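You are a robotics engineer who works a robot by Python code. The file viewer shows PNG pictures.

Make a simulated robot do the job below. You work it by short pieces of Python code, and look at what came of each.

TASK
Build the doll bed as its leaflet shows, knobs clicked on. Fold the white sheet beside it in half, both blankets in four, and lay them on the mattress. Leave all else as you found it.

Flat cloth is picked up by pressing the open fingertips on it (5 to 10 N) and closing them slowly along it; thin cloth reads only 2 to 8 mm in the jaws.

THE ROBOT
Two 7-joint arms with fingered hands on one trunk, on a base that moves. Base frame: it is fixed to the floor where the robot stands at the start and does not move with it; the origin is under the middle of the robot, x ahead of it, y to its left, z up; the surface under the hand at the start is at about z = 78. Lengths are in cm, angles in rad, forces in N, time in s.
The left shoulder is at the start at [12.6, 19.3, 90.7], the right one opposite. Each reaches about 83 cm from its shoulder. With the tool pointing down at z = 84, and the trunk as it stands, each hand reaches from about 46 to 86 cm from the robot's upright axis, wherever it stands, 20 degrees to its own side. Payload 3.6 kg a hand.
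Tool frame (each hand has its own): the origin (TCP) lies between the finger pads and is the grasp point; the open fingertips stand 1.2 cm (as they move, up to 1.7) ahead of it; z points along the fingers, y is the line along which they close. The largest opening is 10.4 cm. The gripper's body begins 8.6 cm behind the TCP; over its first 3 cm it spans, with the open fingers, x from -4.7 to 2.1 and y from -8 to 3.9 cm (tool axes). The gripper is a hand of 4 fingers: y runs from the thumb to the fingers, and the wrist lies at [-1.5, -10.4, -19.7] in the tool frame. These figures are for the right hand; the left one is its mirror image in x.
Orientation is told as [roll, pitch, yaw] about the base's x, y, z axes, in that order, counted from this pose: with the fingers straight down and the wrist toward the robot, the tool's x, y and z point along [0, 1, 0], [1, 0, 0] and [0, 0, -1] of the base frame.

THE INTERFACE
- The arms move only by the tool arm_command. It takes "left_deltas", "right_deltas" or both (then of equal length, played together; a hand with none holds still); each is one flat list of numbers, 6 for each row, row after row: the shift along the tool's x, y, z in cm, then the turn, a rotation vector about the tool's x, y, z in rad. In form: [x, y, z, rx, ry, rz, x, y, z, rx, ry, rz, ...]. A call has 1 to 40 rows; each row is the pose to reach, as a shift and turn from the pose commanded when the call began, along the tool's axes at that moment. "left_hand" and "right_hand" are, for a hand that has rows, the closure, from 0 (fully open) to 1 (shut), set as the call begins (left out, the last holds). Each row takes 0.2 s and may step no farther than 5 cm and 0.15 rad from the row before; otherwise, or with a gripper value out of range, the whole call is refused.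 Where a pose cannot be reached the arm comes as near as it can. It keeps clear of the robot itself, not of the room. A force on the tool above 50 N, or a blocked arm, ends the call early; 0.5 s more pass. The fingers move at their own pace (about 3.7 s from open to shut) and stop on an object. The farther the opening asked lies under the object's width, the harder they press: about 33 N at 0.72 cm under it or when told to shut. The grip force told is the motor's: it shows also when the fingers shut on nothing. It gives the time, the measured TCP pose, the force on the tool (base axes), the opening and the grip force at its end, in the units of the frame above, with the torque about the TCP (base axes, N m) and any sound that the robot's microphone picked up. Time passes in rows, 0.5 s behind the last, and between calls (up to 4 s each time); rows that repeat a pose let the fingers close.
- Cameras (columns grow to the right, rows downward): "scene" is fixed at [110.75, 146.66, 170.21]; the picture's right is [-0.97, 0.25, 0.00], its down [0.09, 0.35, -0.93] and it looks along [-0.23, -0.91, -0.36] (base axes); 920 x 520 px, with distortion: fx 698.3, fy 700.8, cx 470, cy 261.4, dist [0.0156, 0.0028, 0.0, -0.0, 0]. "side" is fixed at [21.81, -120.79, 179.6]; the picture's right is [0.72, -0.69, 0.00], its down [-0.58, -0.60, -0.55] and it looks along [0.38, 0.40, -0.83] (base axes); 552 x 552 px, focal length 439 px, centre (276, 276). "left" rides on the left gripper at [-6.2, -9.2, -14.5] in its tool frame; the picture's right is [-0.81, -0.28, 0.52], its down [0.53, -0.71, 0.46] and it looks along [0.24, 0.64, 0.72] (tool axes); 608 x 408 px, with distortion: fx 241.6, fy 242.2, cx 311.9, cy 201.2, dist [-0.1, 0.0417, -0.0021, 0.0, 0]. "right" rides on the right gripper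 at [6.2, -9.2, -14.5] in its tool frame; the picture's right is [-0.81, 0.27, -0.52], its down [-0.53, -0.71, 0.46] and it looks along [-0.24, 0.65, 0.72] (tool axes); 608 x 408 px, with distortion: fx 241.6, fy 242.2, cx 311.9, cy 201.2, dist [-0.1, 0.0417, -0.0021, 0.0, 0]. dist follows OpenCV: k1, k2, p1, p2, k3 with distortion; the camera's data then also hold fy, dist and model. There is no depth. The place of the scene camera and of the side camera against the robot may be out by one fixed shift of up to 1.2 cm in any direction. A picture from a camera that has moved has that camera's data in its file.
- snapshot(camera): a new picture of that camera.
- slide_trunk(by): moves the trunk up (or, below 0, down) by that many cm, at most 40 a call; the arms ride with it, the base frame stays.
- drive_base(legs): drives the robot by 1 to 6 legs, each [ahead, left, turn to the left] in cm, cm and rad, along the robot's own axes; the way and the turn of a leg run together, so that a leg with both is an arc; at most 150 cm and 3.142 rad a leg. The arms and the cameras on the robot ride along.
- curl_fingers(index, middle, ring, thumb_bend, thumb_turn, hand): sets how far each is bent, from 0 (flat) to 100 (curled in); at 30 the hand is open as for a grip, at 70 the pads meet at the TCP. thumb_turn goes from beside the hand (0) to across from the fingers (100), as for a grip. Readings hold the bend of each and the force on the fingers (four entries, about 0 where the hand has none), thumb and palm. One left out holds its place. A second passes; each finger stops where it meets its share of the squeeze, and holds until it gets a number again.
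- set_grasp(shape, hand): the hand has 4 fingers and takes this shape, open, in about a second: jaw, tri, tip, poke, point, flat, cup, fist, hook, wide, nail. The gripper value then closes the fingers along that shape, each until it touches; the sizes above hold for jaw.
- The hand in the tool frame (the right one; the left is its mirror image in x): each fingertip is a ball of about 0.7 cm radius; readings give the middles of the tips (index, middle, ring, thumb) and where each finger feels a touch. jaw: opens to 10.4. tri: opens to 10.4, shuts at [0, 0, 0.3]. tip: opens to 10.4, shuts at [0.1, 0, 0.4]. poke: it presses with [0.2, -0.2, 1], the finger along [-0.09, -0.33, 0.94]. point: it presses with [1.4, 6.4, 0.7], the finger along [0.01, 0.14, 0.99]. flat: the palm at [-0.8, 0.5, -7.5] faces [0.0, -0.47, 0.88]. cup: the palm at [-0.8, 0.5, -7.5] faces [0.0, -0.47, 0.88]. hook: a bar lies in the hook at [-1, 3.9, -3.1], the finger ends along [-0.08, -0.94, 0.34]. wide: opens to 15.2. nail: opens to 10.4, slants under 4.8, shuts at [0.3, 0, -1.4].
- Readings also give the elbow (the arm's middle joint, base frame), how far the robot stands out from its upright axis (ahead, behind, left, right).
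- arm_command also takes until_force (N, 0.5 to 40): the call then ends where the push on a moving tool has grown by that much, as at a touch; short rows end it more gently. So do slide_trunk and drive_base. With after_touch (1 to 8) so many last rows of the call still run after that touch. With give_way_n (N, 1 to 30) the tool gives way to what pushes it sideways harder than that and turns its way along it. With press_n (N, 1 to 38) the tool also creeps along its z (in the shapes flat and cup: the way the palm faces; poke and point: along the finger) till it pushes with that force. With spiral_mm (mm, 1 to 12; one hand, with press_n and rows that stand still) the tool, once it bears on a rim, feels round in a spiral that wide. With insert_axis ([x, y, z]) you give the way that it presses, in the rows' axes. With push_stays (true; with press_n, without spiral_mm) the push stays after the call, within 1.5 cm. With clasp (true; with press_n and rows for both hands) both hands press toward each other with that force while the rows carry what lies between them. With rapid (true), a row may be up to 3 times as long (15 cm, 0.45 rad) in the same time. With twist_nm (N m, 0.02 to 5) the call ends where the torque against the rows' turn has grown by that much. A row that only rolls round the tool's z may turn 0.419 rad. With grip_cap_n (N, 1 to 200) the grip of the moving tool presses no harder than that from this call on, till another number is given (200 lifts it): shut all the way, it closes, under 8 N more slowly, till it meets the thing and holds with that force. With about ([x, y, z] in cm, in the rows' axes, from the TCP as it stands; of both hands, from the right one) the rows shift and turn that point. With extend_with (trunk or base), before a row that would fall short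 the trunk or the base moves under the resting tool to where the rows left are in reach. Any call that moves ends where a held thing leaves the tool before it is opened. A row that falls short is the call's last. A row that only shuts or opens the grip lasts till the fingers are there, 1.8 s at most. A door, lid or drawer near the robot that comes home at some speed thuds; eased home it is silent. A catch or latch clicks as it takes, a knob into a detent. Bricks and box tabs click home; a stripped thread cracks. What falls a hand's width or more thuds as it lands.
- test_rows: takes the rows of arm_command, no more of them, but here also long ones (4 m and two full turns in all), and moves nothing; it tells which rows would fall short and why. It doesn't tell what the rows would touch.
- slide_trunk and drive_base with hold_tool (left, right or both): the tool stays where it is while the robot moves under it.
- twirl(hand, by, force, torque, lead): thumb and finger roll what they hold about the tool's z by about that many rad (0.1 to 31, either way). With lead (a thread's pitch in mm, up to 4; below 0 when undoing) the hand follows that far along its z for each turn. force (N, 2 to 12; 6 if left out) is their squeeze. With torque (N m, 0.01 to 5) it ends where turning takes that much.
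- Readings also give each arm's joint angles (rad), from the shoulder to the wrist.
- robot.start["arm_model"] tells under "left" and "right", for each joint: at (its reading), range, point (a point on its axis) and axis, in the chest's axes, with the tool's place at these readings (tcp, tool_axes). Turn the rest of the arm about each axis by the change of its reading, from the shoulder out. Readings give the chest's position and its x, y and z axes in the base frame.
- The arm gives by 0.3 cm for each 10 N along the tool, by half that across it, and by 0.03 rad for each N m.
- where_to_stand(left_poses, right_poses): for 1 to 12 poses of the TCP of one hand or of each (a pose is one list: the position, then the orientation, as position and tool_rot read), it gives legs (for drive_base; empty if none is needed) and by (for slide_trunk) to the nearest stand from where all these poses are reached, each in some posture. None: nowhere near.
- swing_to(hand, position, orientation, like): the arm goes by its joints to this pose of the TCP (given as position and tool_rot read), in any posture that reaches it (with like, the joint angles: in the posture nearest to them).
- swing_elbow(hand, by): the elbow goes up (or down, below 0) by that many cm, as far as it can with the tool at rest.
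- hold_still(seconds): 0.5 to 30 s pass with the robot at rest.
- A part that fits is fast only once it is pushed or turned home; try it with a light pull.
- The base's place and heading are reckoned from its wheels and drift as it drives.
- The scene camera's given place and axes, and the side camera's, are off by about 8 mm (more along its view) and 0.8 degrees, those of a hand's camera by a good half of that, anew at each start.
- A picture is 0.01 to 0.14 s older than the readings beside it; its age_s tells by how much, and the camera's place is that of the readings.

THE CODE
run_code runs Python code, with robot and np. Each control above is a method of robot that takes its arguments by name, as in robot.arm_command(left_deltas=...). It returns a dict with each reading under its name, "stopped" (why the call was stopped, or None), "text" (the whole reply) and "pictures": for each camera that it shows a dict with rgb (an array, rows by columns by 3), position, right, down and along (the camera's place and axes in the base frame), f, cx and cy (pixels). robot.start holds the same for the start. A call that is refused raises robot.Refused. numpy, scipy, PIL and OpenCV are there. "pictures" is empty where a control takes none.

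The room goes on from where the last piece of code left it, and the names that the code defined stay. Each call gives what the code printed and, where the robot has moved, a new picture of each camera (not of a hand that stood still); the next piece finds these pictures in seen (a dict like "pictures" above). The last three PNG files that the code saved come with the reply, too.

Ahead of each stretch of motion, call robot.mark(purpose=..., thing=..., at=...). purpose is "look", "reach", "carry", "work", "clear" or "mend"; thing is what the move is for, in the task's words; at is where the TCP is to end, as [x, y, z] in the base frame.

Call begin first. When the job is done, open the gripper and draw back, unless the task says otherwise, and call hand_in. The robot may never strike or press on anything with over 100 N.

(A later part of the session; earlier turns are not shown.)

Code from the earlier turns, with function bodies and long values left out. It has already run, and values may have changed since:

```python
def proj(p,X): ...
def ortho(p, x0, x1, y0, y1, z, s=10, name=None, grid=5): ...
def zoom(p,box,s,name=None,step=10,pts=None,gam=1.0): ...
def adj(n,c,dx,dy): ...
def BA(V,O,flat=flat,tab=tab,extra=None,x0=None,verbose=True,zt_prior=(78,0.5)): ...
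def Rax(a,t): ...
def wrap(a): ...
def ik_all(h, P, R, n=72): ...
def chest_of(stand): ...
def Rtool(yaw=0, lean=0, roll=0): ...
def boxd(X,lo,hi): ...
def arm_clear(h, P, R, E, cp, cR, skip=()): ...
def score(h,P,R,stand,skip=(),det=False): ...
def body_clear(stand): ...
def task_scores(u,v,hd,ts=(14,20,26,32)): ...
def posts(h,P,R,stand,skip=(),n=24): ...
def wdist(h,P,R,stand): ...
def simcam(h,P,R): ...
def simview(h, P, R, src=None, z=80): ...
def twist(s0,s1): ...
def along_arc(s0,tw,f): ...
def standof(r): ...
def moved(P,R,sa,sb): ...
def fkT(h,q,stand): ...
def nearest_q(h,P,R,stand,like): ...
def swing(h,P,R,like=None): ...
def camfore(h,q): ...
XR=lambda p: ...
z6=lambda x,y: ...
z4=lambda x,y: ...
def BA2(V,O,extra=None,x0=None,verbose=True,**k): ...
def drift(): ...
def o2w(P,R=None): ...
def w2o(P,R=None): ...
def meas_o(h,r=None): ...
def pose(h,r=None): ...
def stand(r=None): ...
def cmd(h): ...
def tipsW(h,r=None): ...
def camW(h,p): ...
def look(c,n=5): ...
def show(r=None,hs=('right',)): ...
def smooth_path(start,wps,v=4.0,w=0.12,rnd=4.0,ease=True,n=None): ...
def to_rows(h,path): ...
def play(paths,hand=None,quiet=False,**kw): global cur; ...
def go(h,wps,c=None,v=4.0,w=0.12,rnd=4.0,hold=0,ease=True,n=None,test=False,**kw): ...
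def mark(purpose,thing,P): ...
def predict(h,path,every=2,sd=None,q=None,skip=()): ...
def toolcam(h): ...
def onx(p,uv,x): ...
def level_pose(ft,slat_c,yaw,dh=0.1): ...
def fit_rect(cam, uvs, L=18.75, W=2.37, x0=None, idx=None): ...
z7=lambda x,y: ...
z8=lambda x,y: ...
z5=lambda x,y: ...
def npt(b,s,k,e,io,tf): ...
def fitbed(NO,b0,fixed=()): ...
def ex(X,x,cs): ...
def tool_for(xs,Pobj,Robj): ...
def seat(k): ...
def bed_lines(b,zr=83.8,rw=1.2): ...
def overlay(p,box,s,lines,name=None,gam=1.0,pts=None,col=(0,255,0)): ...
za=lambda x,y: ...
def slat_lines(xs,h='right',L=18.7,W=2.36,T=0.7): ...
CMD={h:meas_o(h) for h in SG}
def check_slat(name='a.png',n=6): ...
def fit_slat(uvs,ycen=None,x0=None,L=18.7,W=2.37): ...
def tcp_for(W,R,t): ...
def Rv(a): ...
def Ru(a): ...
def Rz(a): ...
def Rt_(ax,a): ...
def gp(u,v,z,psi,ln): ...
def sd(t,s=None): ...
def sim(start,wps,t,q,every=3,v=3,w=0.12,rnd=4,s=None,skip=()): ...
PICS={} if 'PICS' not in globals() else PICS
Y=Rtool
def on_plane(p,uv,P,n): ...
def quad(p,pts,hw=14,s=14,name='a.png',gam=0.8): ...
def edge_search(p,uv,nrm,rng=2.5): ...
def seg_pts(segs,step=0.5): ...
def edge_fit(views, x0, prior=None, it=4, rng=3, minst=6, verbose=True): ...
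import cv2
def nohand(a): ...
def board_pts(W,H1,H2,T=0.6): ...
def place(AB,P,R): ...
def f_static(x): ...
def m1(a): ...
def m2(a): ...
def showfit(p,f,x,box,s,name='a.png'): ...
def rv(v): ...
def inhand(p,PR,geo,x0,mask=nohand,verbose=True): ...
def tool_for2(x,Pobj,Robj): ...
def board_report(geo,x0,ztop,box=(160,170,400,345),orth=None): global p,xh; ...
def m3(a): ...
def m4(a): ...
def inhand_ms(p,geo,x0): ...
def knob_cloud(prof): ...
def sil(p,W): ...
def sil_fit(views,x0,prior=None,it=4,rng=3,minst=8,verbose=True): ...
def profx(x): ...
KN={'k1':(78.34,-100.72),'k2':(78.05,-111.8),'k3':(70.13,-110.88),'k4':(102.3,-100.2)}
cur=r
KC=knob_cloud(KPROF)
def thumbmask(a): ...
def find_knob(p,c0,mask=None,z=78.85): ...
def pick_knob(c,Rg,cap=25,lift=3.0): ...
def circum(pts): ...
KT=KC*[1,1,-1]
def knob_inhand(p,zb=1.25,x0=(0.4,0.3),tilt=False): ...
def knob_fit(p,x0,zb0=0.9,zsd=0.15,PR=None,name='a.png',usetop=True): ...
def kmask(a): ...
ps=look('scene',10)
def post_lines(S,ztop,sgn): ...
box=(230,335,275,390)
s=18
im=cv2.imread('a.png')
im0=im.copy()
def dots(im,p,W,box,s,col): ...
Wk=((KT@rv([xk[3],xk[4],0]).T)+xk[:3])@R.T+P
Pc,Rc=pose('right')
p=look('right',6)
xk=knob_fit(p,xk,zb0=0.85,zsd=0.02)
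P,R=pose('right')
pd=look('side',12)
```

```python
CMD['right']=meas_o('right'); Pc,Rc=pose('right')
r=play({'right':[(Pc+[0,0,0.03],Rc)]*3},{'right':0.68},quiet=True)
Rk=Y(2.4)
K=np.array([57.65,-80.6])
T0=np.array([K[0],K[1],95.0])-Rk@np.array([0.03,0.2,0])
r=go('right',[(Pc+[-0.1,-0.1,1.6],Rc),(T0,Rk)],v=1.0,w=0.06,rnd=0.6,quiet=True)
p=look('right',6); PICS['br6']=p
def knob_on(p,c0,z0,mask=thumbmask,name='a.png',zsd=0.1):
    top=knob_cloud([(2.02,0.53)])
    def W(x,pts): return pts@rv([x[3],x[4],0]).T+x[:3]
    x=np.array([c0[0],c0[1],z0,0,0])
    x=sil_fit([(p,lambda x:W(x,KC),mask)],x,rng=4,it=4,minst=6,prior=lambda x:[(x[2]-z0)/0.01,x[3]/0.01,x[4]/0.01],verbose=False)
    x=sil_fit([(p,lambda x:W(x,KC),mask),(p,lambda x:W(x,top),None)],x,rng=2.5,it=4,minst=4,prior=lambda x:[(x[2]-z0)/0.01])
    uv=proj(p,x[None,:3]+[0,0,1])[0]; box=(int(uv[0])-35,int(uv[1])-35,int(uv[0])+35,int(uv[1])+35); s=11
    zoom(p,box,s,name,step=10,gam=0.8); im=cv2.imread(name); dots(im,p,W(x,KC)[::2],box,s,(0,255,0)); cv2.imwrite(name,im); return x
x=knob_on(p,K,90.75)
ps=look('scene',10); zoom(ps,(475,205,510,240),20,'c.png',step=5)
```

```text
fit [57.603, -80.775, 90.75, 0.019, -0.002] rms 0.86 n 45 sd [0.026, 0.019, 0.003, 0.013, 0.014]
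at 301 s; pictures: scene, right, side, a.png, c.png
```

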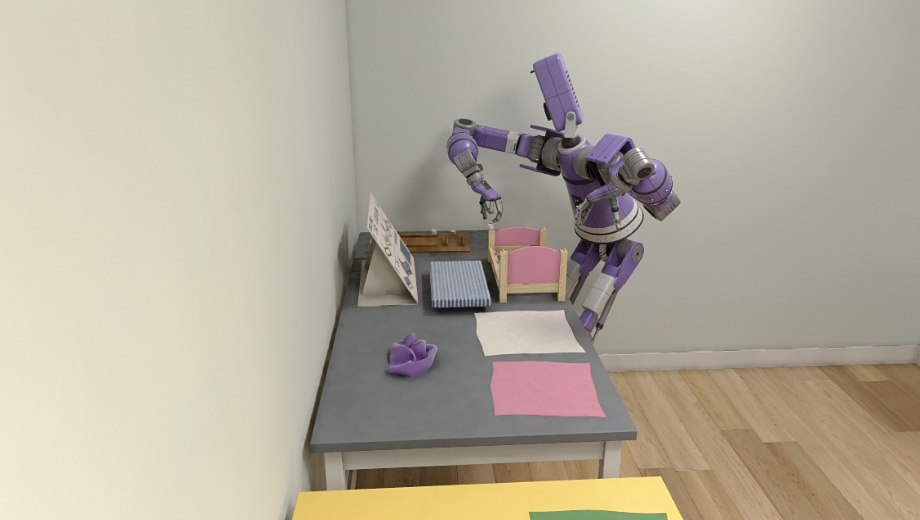

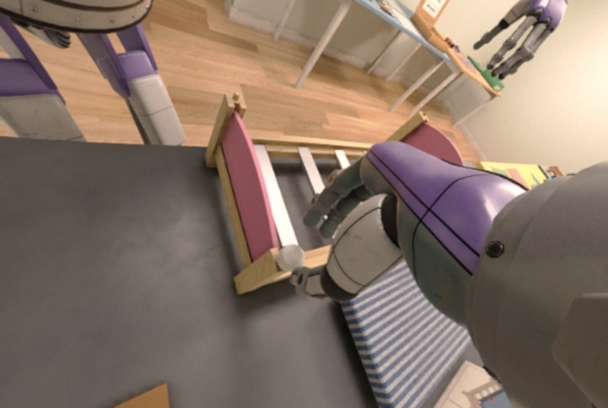

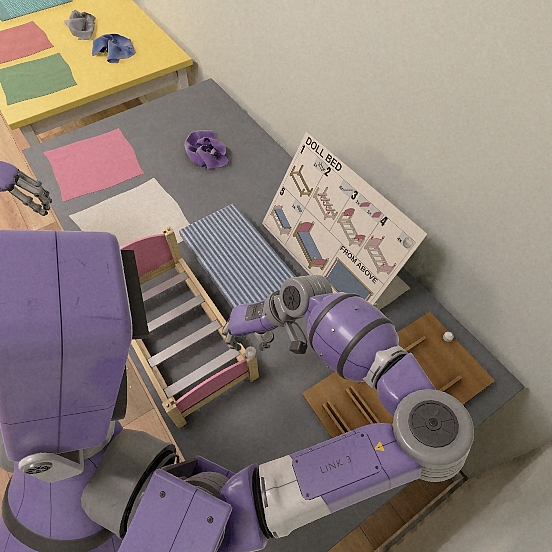

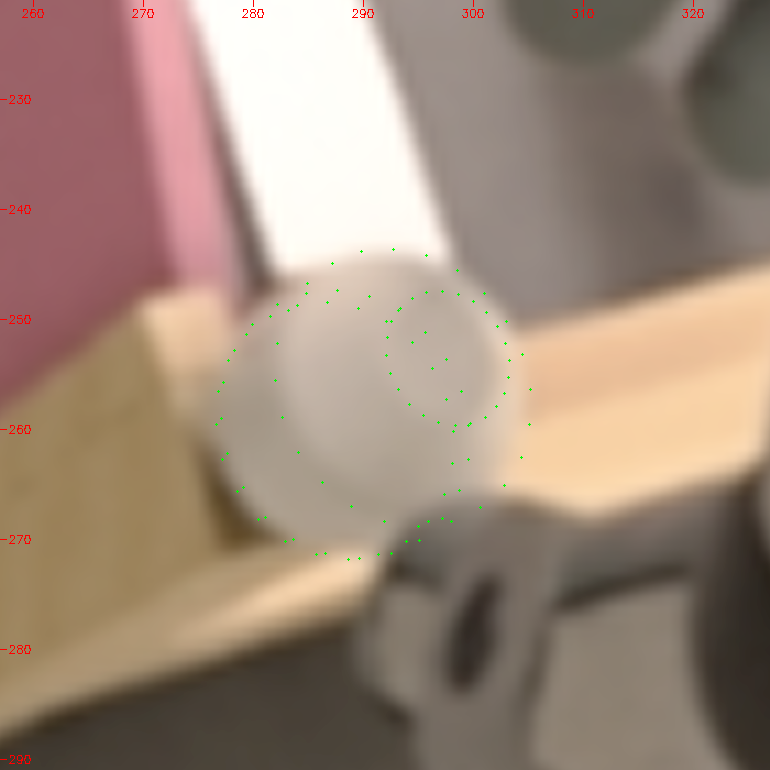

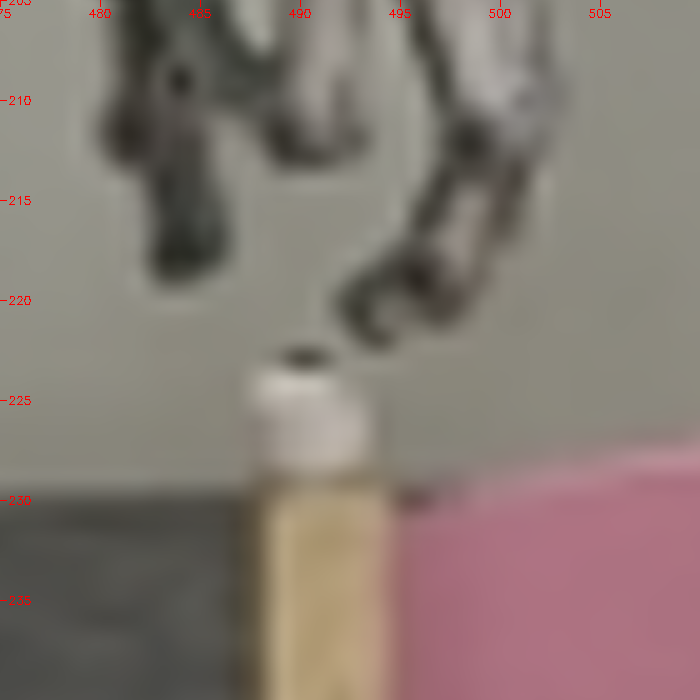

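```python
K=np.array([57.6,-80.7])
T0=np.array([K[0],K[1],94.3])-Rk@np.array([0.03,0.2,0])
CMD['right']=meas_o('right')
mark('work','knob 1',T0-[0,0,1.2])
r=go('right',[(T0,Rk)],c=1.0,n=6,grip_cap_n=30,quiet=True)
print(cur['right_fingertips'],cur['right_finger forces'],cur['right_touch'])
r=go('right',[(T0+[0,0,-2.2],Rk)],v=0.15,ease=False,until_force=25)
print(r['text'][-900:])
```

```text
Traceback (most recent call last):
  File "code165", line 6, in <module>
    print(cur['right_fingertips'],cur['right_finger forces'],cur['right_touch'])
                                                             ~~~^^^^^^^^^^^^^^^
KeyError: 'right_touch'
at 304 s; pictures: scene, right, side
```

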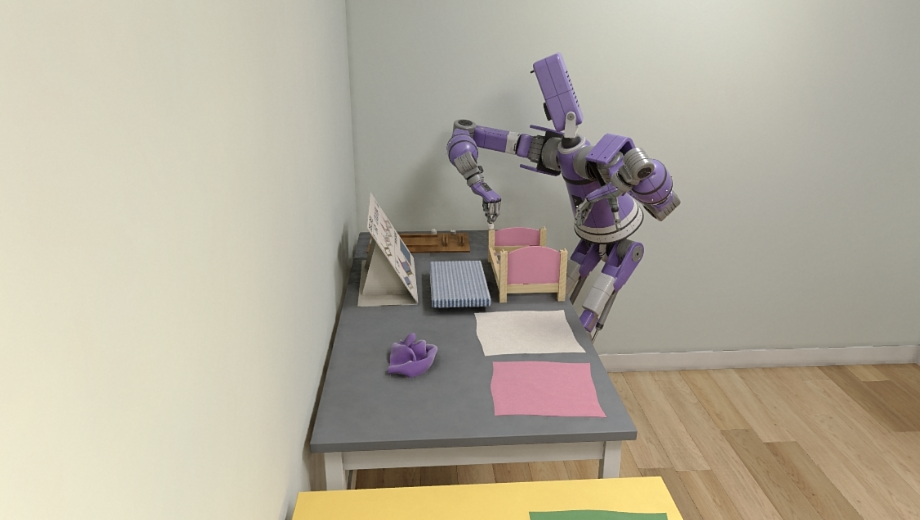

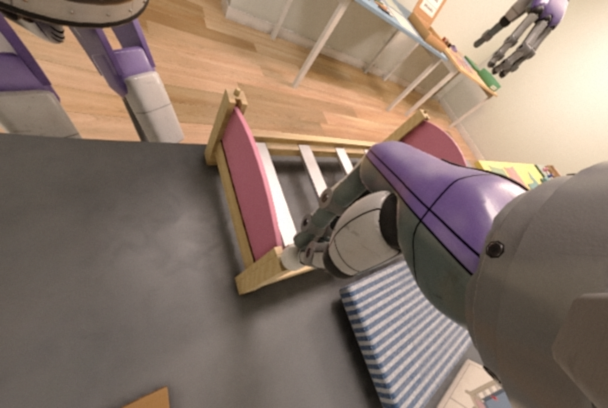

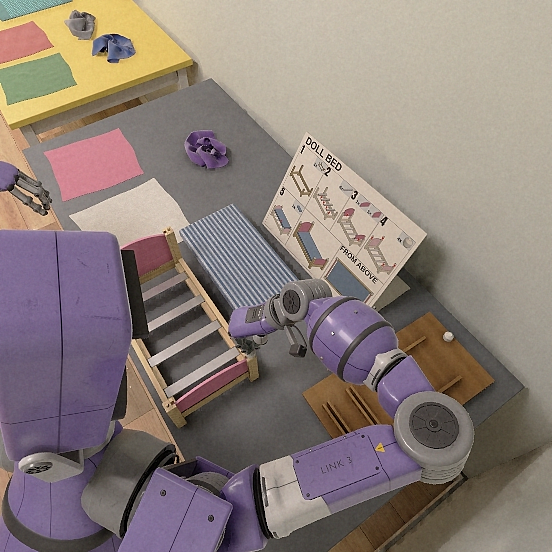

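```python
print(cur['right_fingertips'],cur['right_finger forces'],cur['right_grip_force'],tipsW('right'),pose('right')[0])
p=look('right',6); zoom(p,(265,210,345,290),10,'a.png',step=10,gam=0.8)
```

```text
[[0.93, 0.34, 0.42], [-0.93, 0.32, 0.4], [-2.52, -0.65, -6.06], [0.02, -0.63, 0.27]] [0.1, 0.0, 0.1, 0.0, 0.0, 0.2] 3.1 [[ 56.85 -81.28  93.84]
 [ 58.12 -79.92  93.86]
 [ 59.93 -79.44 100.32]
 [ 58.18 -81.26  93.99]] [ 57.73 -80.82  94.26]
at 304 s; pictures: a.png
```

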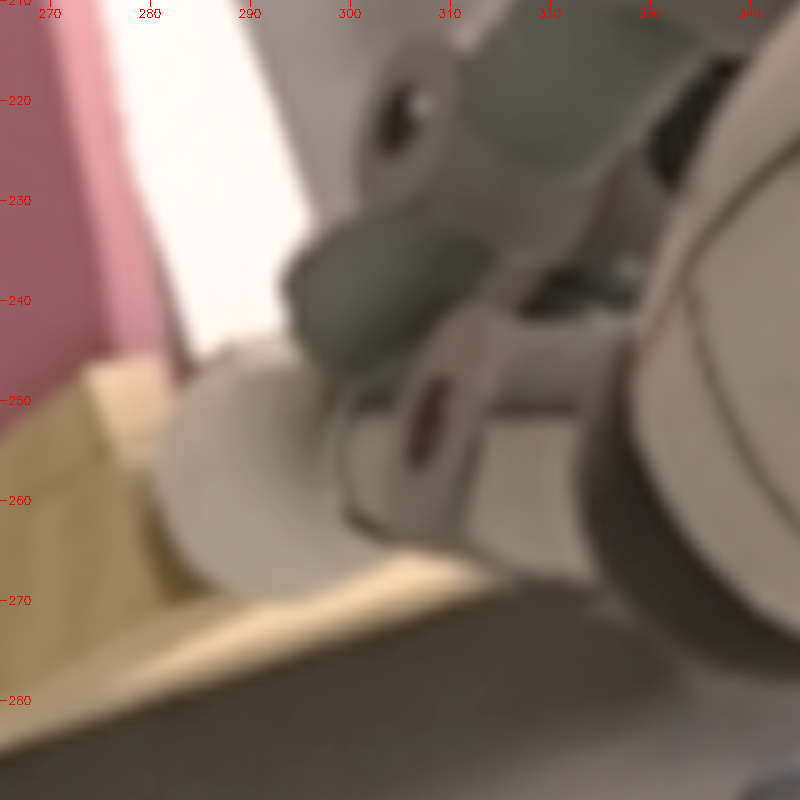

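```python
CMD['right']=meas_o('right')
T0=np.array([K[0],K[1],93.95])-Rk@np.array([0.0,0.02,0])
r=go('right',[(T0,Rk),(T0+[0,0,-1.9],Rk)],v=0.15,rnd=0.05,ease=False,until_force=20)
print(r['text'][-700:]); print(cur['right_fingertips'])
p=look('right',6); zoom(p,(265,210,345,290),10,'a.png',step=10,gam=0.8)
ps=look('scene',10); zoom(ps,(475,205,510,240),20,'c.png',step=5)
```

```text
t 306.7 stopped: stopped in row 13 (right hand): the force on the tool changed by as much as was asked; the commanded pose now lies on the row's line, as far along as the tool got | trunk 23.8
 right P [ 57.67 -80.68  93.65] rpy [-0.002  0.004  2.396] F [ 0.18 -0.48  3.7 ] Tq [-0.01 -0.03 -0.01] w 0.00 g 7.0 ff [0.0, 0.0, 0.0, 0.0, 0.1, 0.0]
   q [ 2.38  0.93 -1.98  2.06  2.19 -0.91 -0.99] elb [  65.51 -114.77  119.8 ] camfore [3. 9.]
  > right joints allow a turn about the tool's z of: [0.698, -2.793]
  > heard: snap
  > stops so far: 1
  > stopped in row 13 (right hand): the force on the tool changed by as much as was asked; the commanded pose now lies on the row's line, as far along as the tool got
0.85, 0.03, 0.37], [-0.84, 0.04, 0.37], [-2.55, -0.7, -5.87], [-0.01, -0.47, 0.23]]
right_joint angles: [2.382, 0.927, -1.981, 2.061, 2.19, -0.913, -0.995]
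right_elbow: [44.8, -126.1, 119.8]
right joints allow a turn about the tool's z of: [0.698, -2.793]
trunk travel left (down, up): [-38.3, 15.4]
robot x, y, heading: [2.95, -97.63, 0.388]
stands out: [49.0, 26.0, 64.0, 50.0]
chest position: [8.33, -94.98, 115.88]
chest axes: [[0.806, 0.3272, -0.4933], [-0.376, 0.9266, 0.0001], [0.4571, 0.1854, 0.8699]]
heard: snap
stops so far: 1
stopped in row 13 (right hand): the force on the tool changed by as much as was asked; the commanded pose now lies on the row's line, as far along as the tool got
[[0.85, 0.03, 0.37], [-0.84, 0.04, 0.37], [-2.55, -0.7, -5.87], [-0.01, -0.47, 0.23]]
at 307 s; pictures: scene, right, side, a.png, c.png
```

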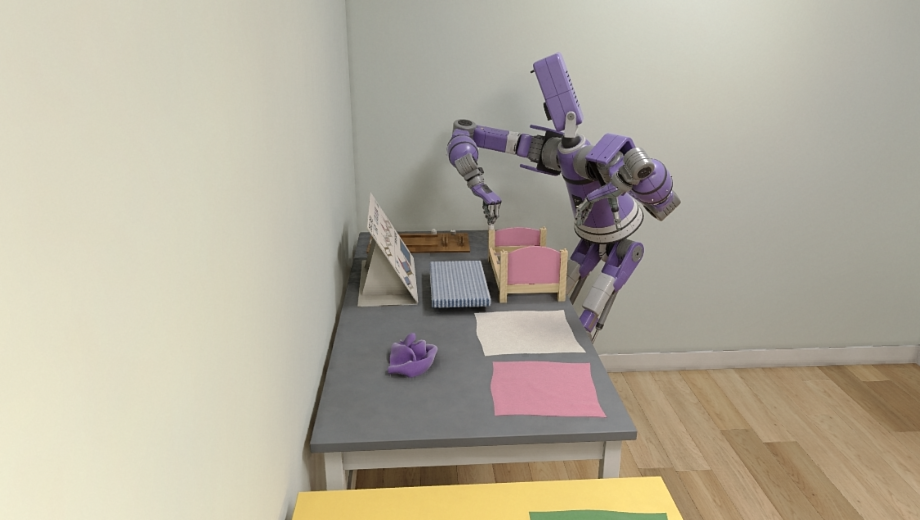

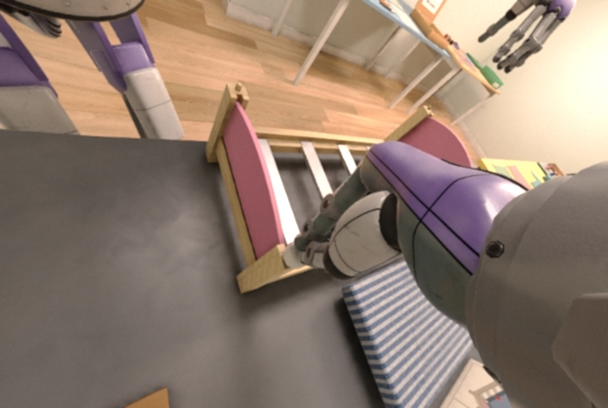

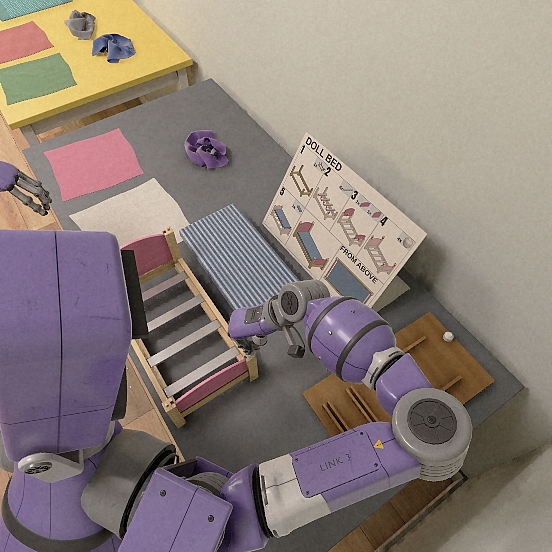

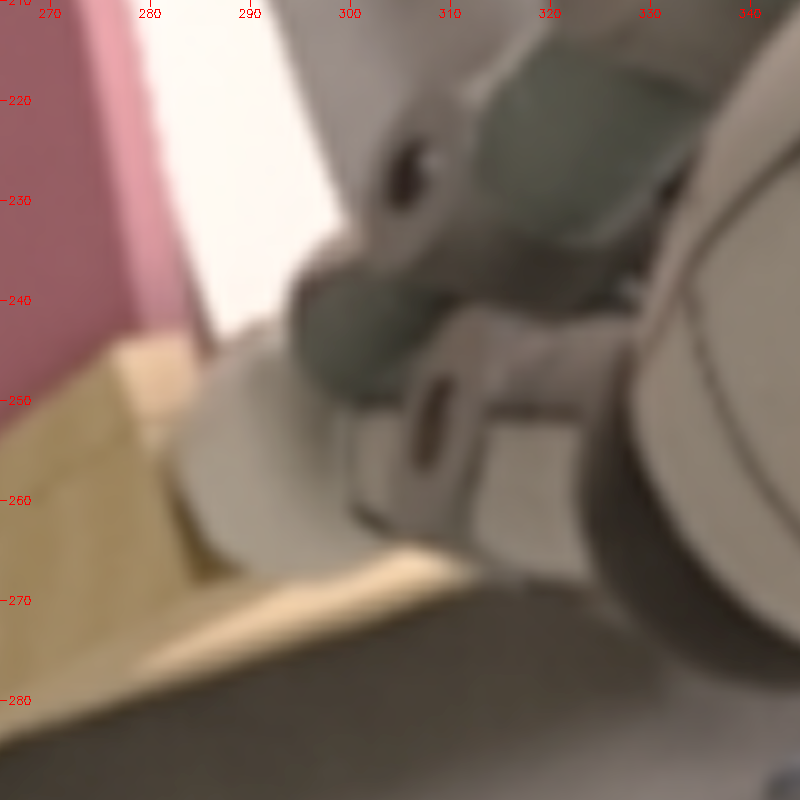

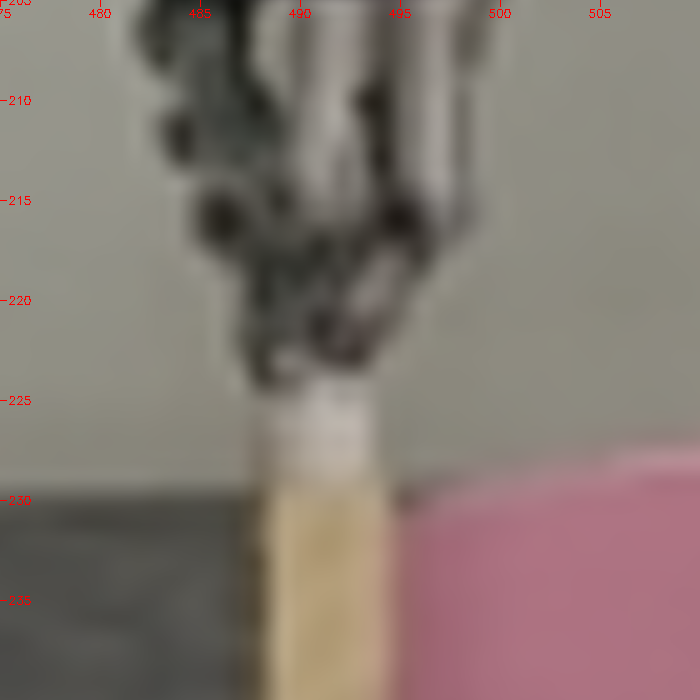

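```python
CMD['right']=meas_o('right'); P0,R0=pose('right')
mark('clear','knob 1',P0+[0,0,2.5])
r=go('right',[(P0+[0,0,1.0],R0),(P0+[0.8,-0.8,2.6],R0)],c=0.64,v=1.0,rnd=0.5,quiet=True,grip_cap_n=7)
p=look('right',8); PICS['br7']=p
x=knob_on(p,K,90.47)
ortho(p,54.5,60.5,-83.5,-77.5,90.47,110,'b.png',0.5)
Rg=Y(3.1); G=np.array([*KN['k2'],80.35])
wps=[(np.array([66,-92,95.]),Y(2.65)),(G+[-1,2,8],Rg),(G+[0,0,3.3],Rg)]
path=go('right',wps,v=4,w=0.14,rnd=4,test=True); predict('right',path,every=3)
```

```text
fit [57.482, -80.546, 90.47, -0.015, 0.019] rms 0.67 n 46 sd [0.021, 0.017, 0.003, 0.014, 0.013]
13 every row is in reach
right fingertips at the last pose, as now bent (base frame): [[55.1, -125.6, 83.1], [55.4, -123.8, 83.1], [59.0, -123.0, 89.1], [60.4, -125.8, 83.2]]
0 [ 58.94 -82.13  96.17] [ 2.36  0.96 -1.92  2.01  2.24 -1.02 -1.04] elb [  64.73 -116.45  120.12] room 10.1 self 14.2 dq 0.06 cam [4.  8.6]
3 [ 64.65 -90.11  95.22] [ 2.34  1.1  -1.94  1.85  2.31 -1.32 -1.46] elb [  63.21 -120.61  118.65] room 5.9 self 15.8 dq 0.15 cam [6.4 6.9]
6 [ 70.51 -99.25  92.29] [ 2.28  1.18 -1.97  1.6   2.27 -1.6  -1.93] elb [  62.31 -122.53  117.18] room 4.0 self 16.4 dq 0.16 cam [6.7 6.7]
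9 [  76.2  -108.38   88.86] [ 2.19  1.16 -1.99  1.28  2.13 -1.8  -2.43] elb [  62.67 -122.05  115.79] room 4.5 self 16.3 dq 0.18 cam [4.5 8.3]
12 [  78.05 -111.75   83.65] [ 2.03  1.11 -1.98  1.08  2.09 -1.76 -2.65] elb [  63.36 -120.71  113.49] room 5.8 self 15.8 dq 0.02 cam [2.7 9.1]
at 308 s; pictures: scene, right, side, a.png, b.png
```

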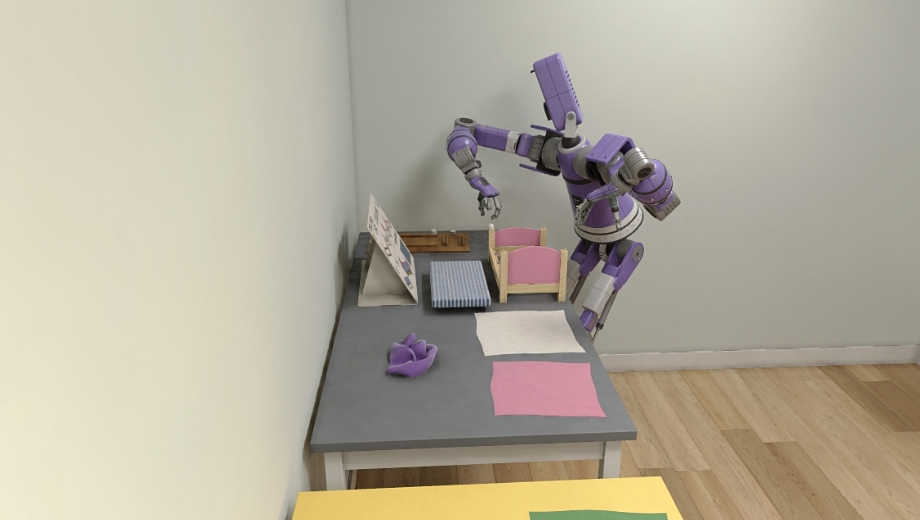

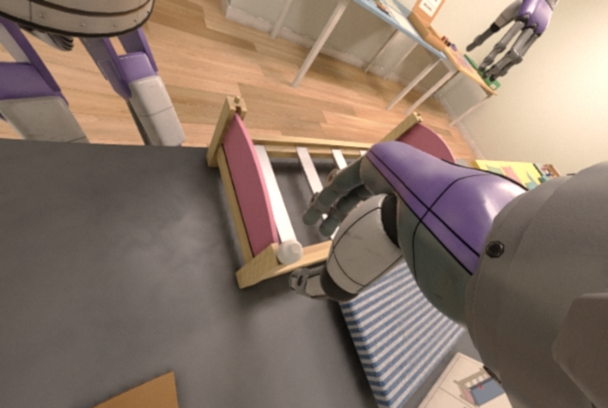

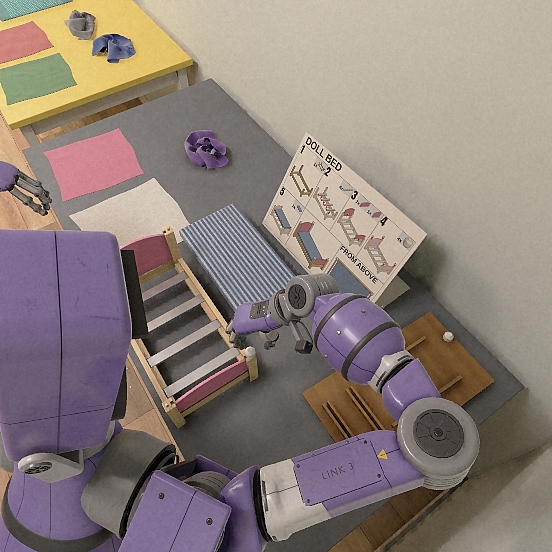

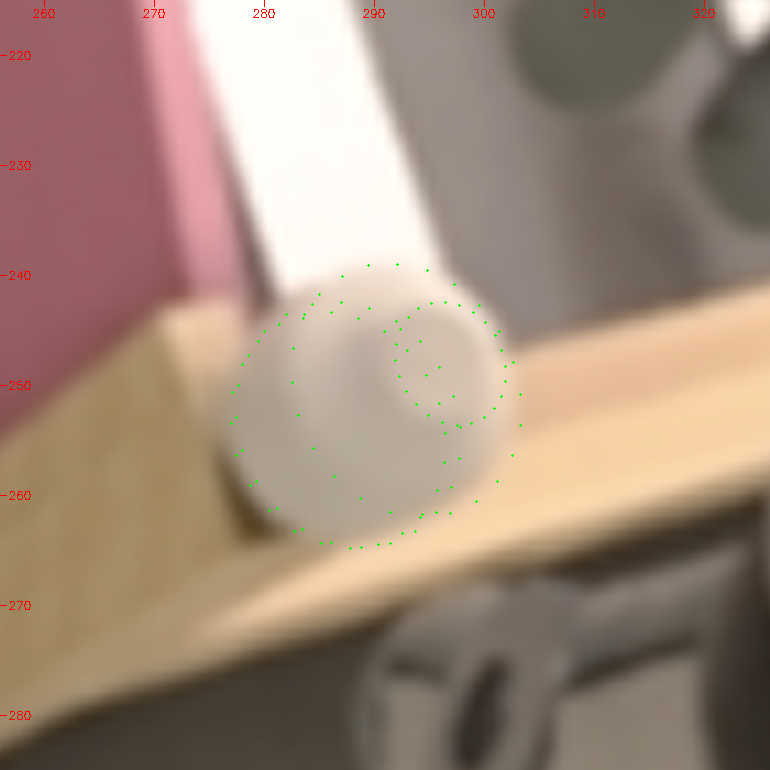

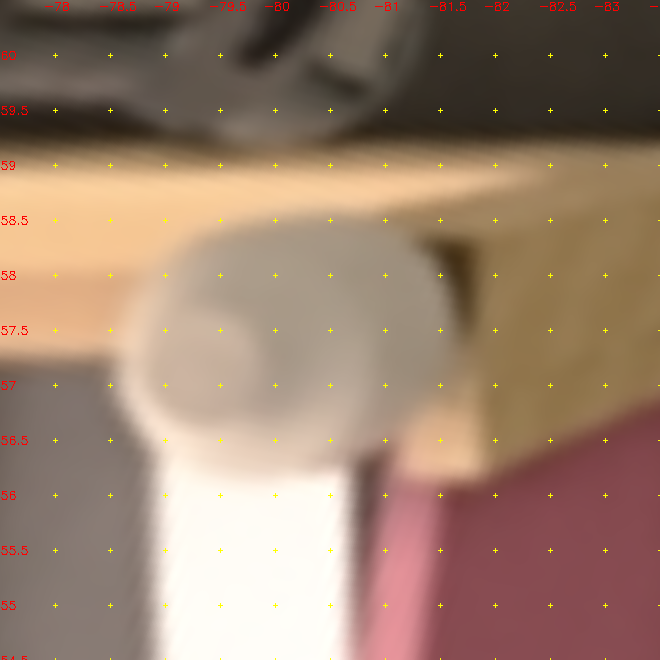

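```python
ZF=0.38
for k in ('k2','k3'): KN[k]=tuple(find_knob(PICS['k1a'],KN[k],z=78.85+ZF))
G=np.array([*KN['k2'],80.3])
wps=[(np.array([66,-92,95.]),Y(2.65)),(G+[-1,2,8],Rg),(G+[0,0,3.5],Rg)]
mark('reach','knob 2',G)
r=go('right',wps,v=4,w=0.14,rnd=4)
p=look('right',8); PICS['k2a']=p
c=find_knob(p,KN['k2'],thumbmask,z=78.85+ZF)
def pick_knob(c,Rg,cap=6,lift=3.0):
    CMD['right']=meas_o('right')
    G=np.array([c[0],c[1],80.3])-Rg@np.array([0.05,0.1,0])
    r=go('right',[(G+[0,0,1.8],Rg),(G,Rg)],v=0.9,rnd=0.5,quiet=True)
    r=play({'right':[(G,Rg)]*6},{'right':1.0},grip_cap_n=cap)
    PICS['kn_on_tray']=look('right',6)
    if cur['right_grip_force']<3: r=play({'right':[(G,Rg)]*3})
    r=go('right',[(G+[0,0,lift],Rg)],v=0.9)
    print(cur['right_fingertips'])
if np.hypot(*(c-KN['k2']))<0.4: pick_knob(c,Rg)
p=look('right',8)
def kmask(a): return ~((a[:,1]>247)&(a[:,0]>295))
xk=knob_fit(p,[0.1,0.15,1.07,0,0],zb0=1.07,zsd=0.02)
```

```text
fit [78.108, -111.743] rms 0.44 n 24 sd [0.01, 0.009]
fit [70.228, -110.851] rms 0.49 n 24 sd [0.017, 0.011]
t 310.9 stopped: None | trunk 23.9
 right P [  78.2  -111.79   83.69] rpy [ 0.003 -0.002  3.1  ] F [-0.21  0.06  0.2 ] Tq [ 0.02 -0.04 -0.01] w 3.60 g 0.1 ff [0.1, 0.0, 0.0, 0.0, 0.1, 0.0]
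   q [ 2.11  1.13 -2.06  1.09  2.11 -1.74 -2.66] elb [  63.64 -120.37  114.1 ] camfore [2.5 9.1]
  > right joints allow a turn about the tool's z of: [2.269, -0.524]
  > stops so far: 1
fit [78.162, -111.796] rms 0.41 n 19 sd [0.017, 0.015]
t 315.1 stopped: None | trunk 23.9
 right P [  78.25 -111.7    80.31] rpy [0.003 0.    3.1  ] F [0.13 0.43 1.  ] Tq [-0.04 -0.01  0.02] w 1.41 g 6.0 ff [3.3, 2.0, 0.0, 0.0, 5.1, 0.0]
   q [ 2.02  1.08 -2.05  1.03  2.12 -1.68 -2.71] elb [  64.06 -119.29  112.5 ] camfore [1.9 9.3]
  > left_mean force: [0.38, -0.29, 0.29]
  > right_mean force: [0.03, 0.43, 0.85]
  > right_touch: [[0.67, 0.9, 0.4], [-0.55, 1.01, 0.41], -, [-0.03, -1.09, 0.36]]
  > right joints allow a turn about the tool's z of: [2.094, -0.524]
  > stops so far: 1
t 316.6 stopped: None | trunk 23.9
 right P [  78.24 -111.75   83.28] rpy [0.003 0.    3.1  ] F [0.31 0.56 0.1 ] Tq [-0.07  0.04  0.02] w 1.32 g 6.5 ff [3.3, 2.0, 0.0, 0.0, 5.4, 0.1]
   q [ 2.08  1.13 -2.02  1.09  2.09 -1.74 -2.66] elb [  63.63 -120.38  113.6 ] camfore [2.6 9.1]
  > right_touch: [[0.74, 1.03, 0.39], [-0.67, 0.92, 0.41], -, [-0.02, -1.04, 0.27]]
  > right joints allow a turn about the tool's z of: [2.269, -0.524]
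  > stops so far: 1
[[0.85, 1.41, 0.45], [-0.9, 1.33, 0.43], [-2.56, -0.34, -6.48], [-0.04, -1.65, 0.34]]
fit [0.073, -0.04, 1.07, -0.011, -0.053] rms 0.63 n 38 sd [0.019, 0.026, 0.02, 0.012, 0.011]
at 317 s; pictures: scene, right, side, a.png
```

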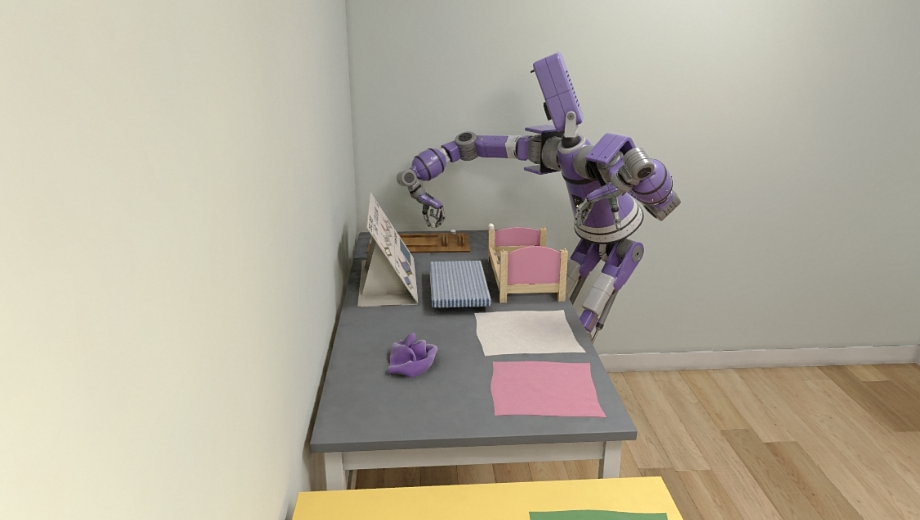

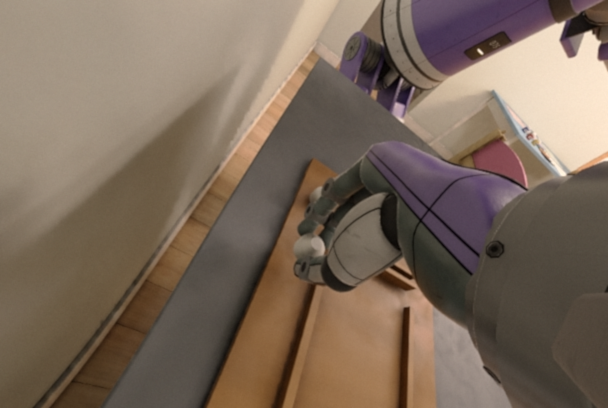

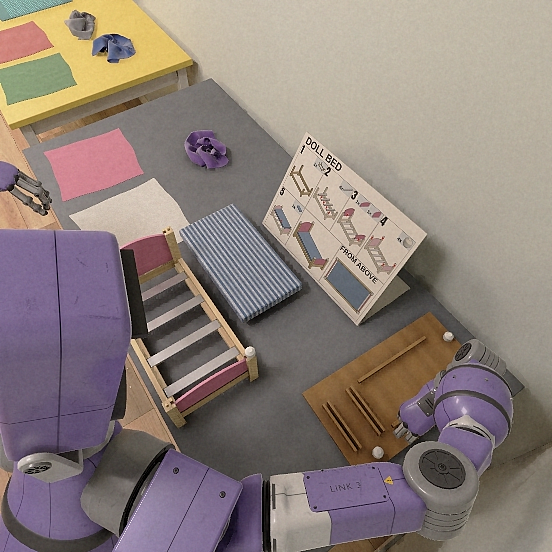

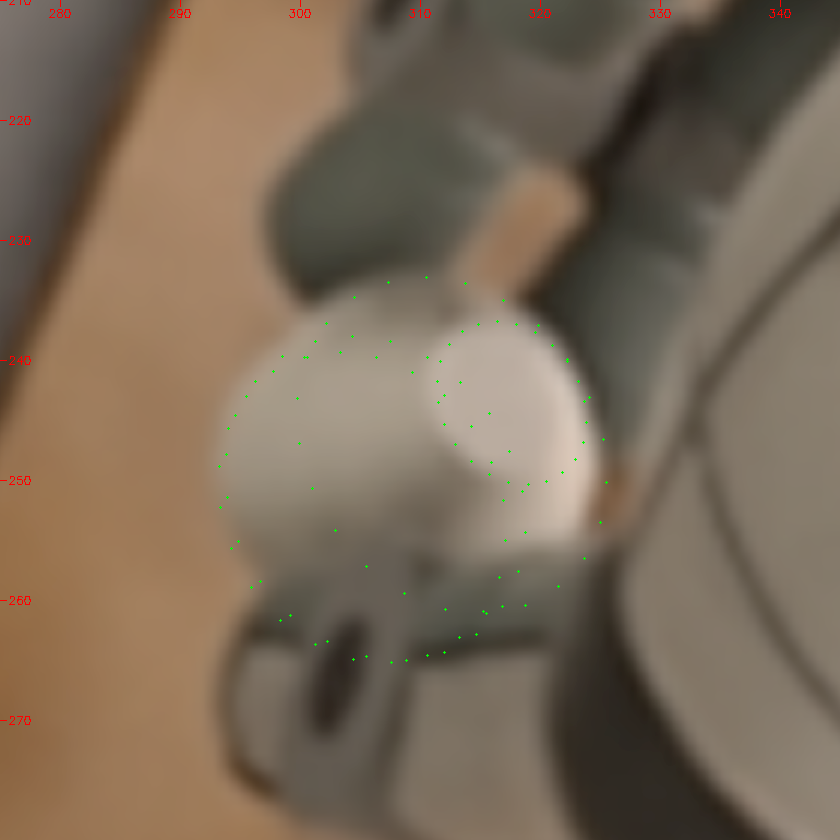

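```python
CMD['right']=meas_o('right'); P0,R0=pose('right')
kh=np.array([0.06,0.03,1.45]); Rk=Y(3.35)
S=np.array([37.78,-80.6,91.3])
H=S+[0,0,1.8]-Rk@kh
wps=[(P0+[-1,1.5,5],R0),(np.array([60,-93,97.5]),Y(3.2)),(np.array([43,-82.5,97.5]),Rk),(H+[0.3,0,1.2],Rk),(H,Rk)]
path=go('right',wps,v=3.5,rnd=4,test=True); predict('right',path,every=3)
```

```text
21 every row is in reach
right fingertips at the last pose, as now bent (base frame): [[21.9, -88.7, 94.2], [21.9, -86.9, 94.3], [23.6, -85.2, 101.2], [24.8, -87.7, 94.4]]
0 [  78.16 -111.62   83.7 ] [ 2.06  1.1  -2.04  1.07  2.11 -1.75 -2.66] elb [  63.54 -120.35  113.88] room 6.1 self 15.7 dq 0.03 cam [2.6 9.1]
3 [  76.04 -109.05   88.92] [ 2.19  1.17 -2.    1.29  2.11 -1.81 -2.47] elb [  62.52 -122.28  115.89] room 4.2 self 16.4 dq 0.12 cam [4.3 8.4]
6 [  69.34 -102.34   92.5 ] [ 2.28  1.2  -1.96  1.66  2.18 -1.75 -2.15] elb [  61.99 -123.05  117.15] room 3.4 self 16.6 dq 0.11 cam [6.2 7.2]
9 [ 62.64 -95.64  96.09] [ 2.28  1.12 -1.83  1.9   2.27 -1.68 -1.85] elb [  63.18 -120.81  118.  ] room 5.7 self 15.8 dq 0.10 cam [7.3 6. ]
12 [ 54.77 -89.77  97.5 ] [ 2.34  0.94 -1.85  2.08  2.35 -1.48 -1.65] elb [  64.87 -115.98  120.19] room 10.5 self 14.1 dq 0.07 cam [7.1 6.3]
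15 [ 46.15 -84.45  97.5 ] [ 2.32  0.68 -1.8   2.18  2.37 -1.28 -1.45] elb [  66.07 -107.96  121.43] room 15.9 self 11.0 dq 0.10 cam [6.2 7.2]
18 [ 38.6  -80.74  95.91] [ 2.31  0.42 -1.8   2.21  2.33 -1.07 -1.28] elb [ 65.25 -99.86 121.96] room 13.5 self 7.9 dq 0.07 cam [4.6 8.2]
20 [ 37.8  -80.54  94.55] [ 2.29  0.39 -1.83  2.21  2.29 -1.03 -1.27] elb [ 65.12 -98.87 121.49] room 12.1 self 7.5 dq 0.02 cam [4.3 8.4]
at 317 s; pictures: scene, side
```

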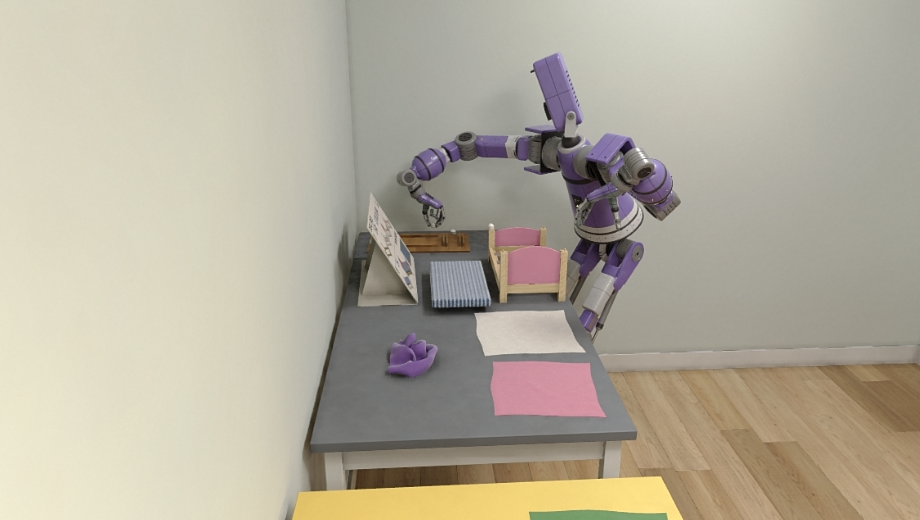

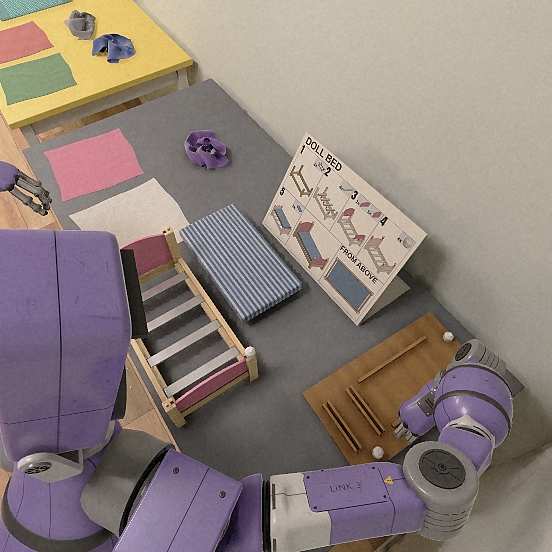

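```python
mark('carry','knob 2',H-[0,0,2.6])
r=go('right',wps,v=3.5,rnd=4)
p=look('right',8); PICS['fr1']=p
xk=knob_fit(p,xk,zb0=1.07,zsd=0.02)
T=cur['right_touch']; print(circum([T[0],T[1],T[3]]) if all(T[i] is not None for i in (0,1,3)) else T)
ortho(p,35,41,-83.5,-77.5,90.47,130,'b.png',0.5)
```

```text
t 321.3 stopped: None | trunk 23.8
 right P [ 37.68 -80.64  94.72] rpy [ 0.     0.002 -2.934] F [-0.31  0.05  0.3 ] Tq [ 0.02 -0.04 -0.01] w 1.53 g 5.8 ff [4.4, 1.9, 0.0, 0.1, 5.5, 0.0]
   q [ 2.37  0.39 -1.85  2.26  2.31 -0.99 -1.26] elb [ 65.41 -98.35 122.4 ] camfore [3.9 8.6]
  > right_touch: [[0.59, 0.96, 0.36], [-0.56, 0.88, 0.38], -, [-0.14, -1.09, 0.31]]
  > right joints allow a turn about the tool's z of: [0.698, -2.094]
  > stops so far: 1
fit [-0.024, -0.082, 1.078, 0.032, -0.077] rms 0.56 n 38 sd [0.022, 0.03, 0.022, 0.016, 0.014]
(array([ 0.08, -0.01]), np.float64(1.0988924486056622))
at 321 s; pictures: scene, right, side, a.png, b.png
```

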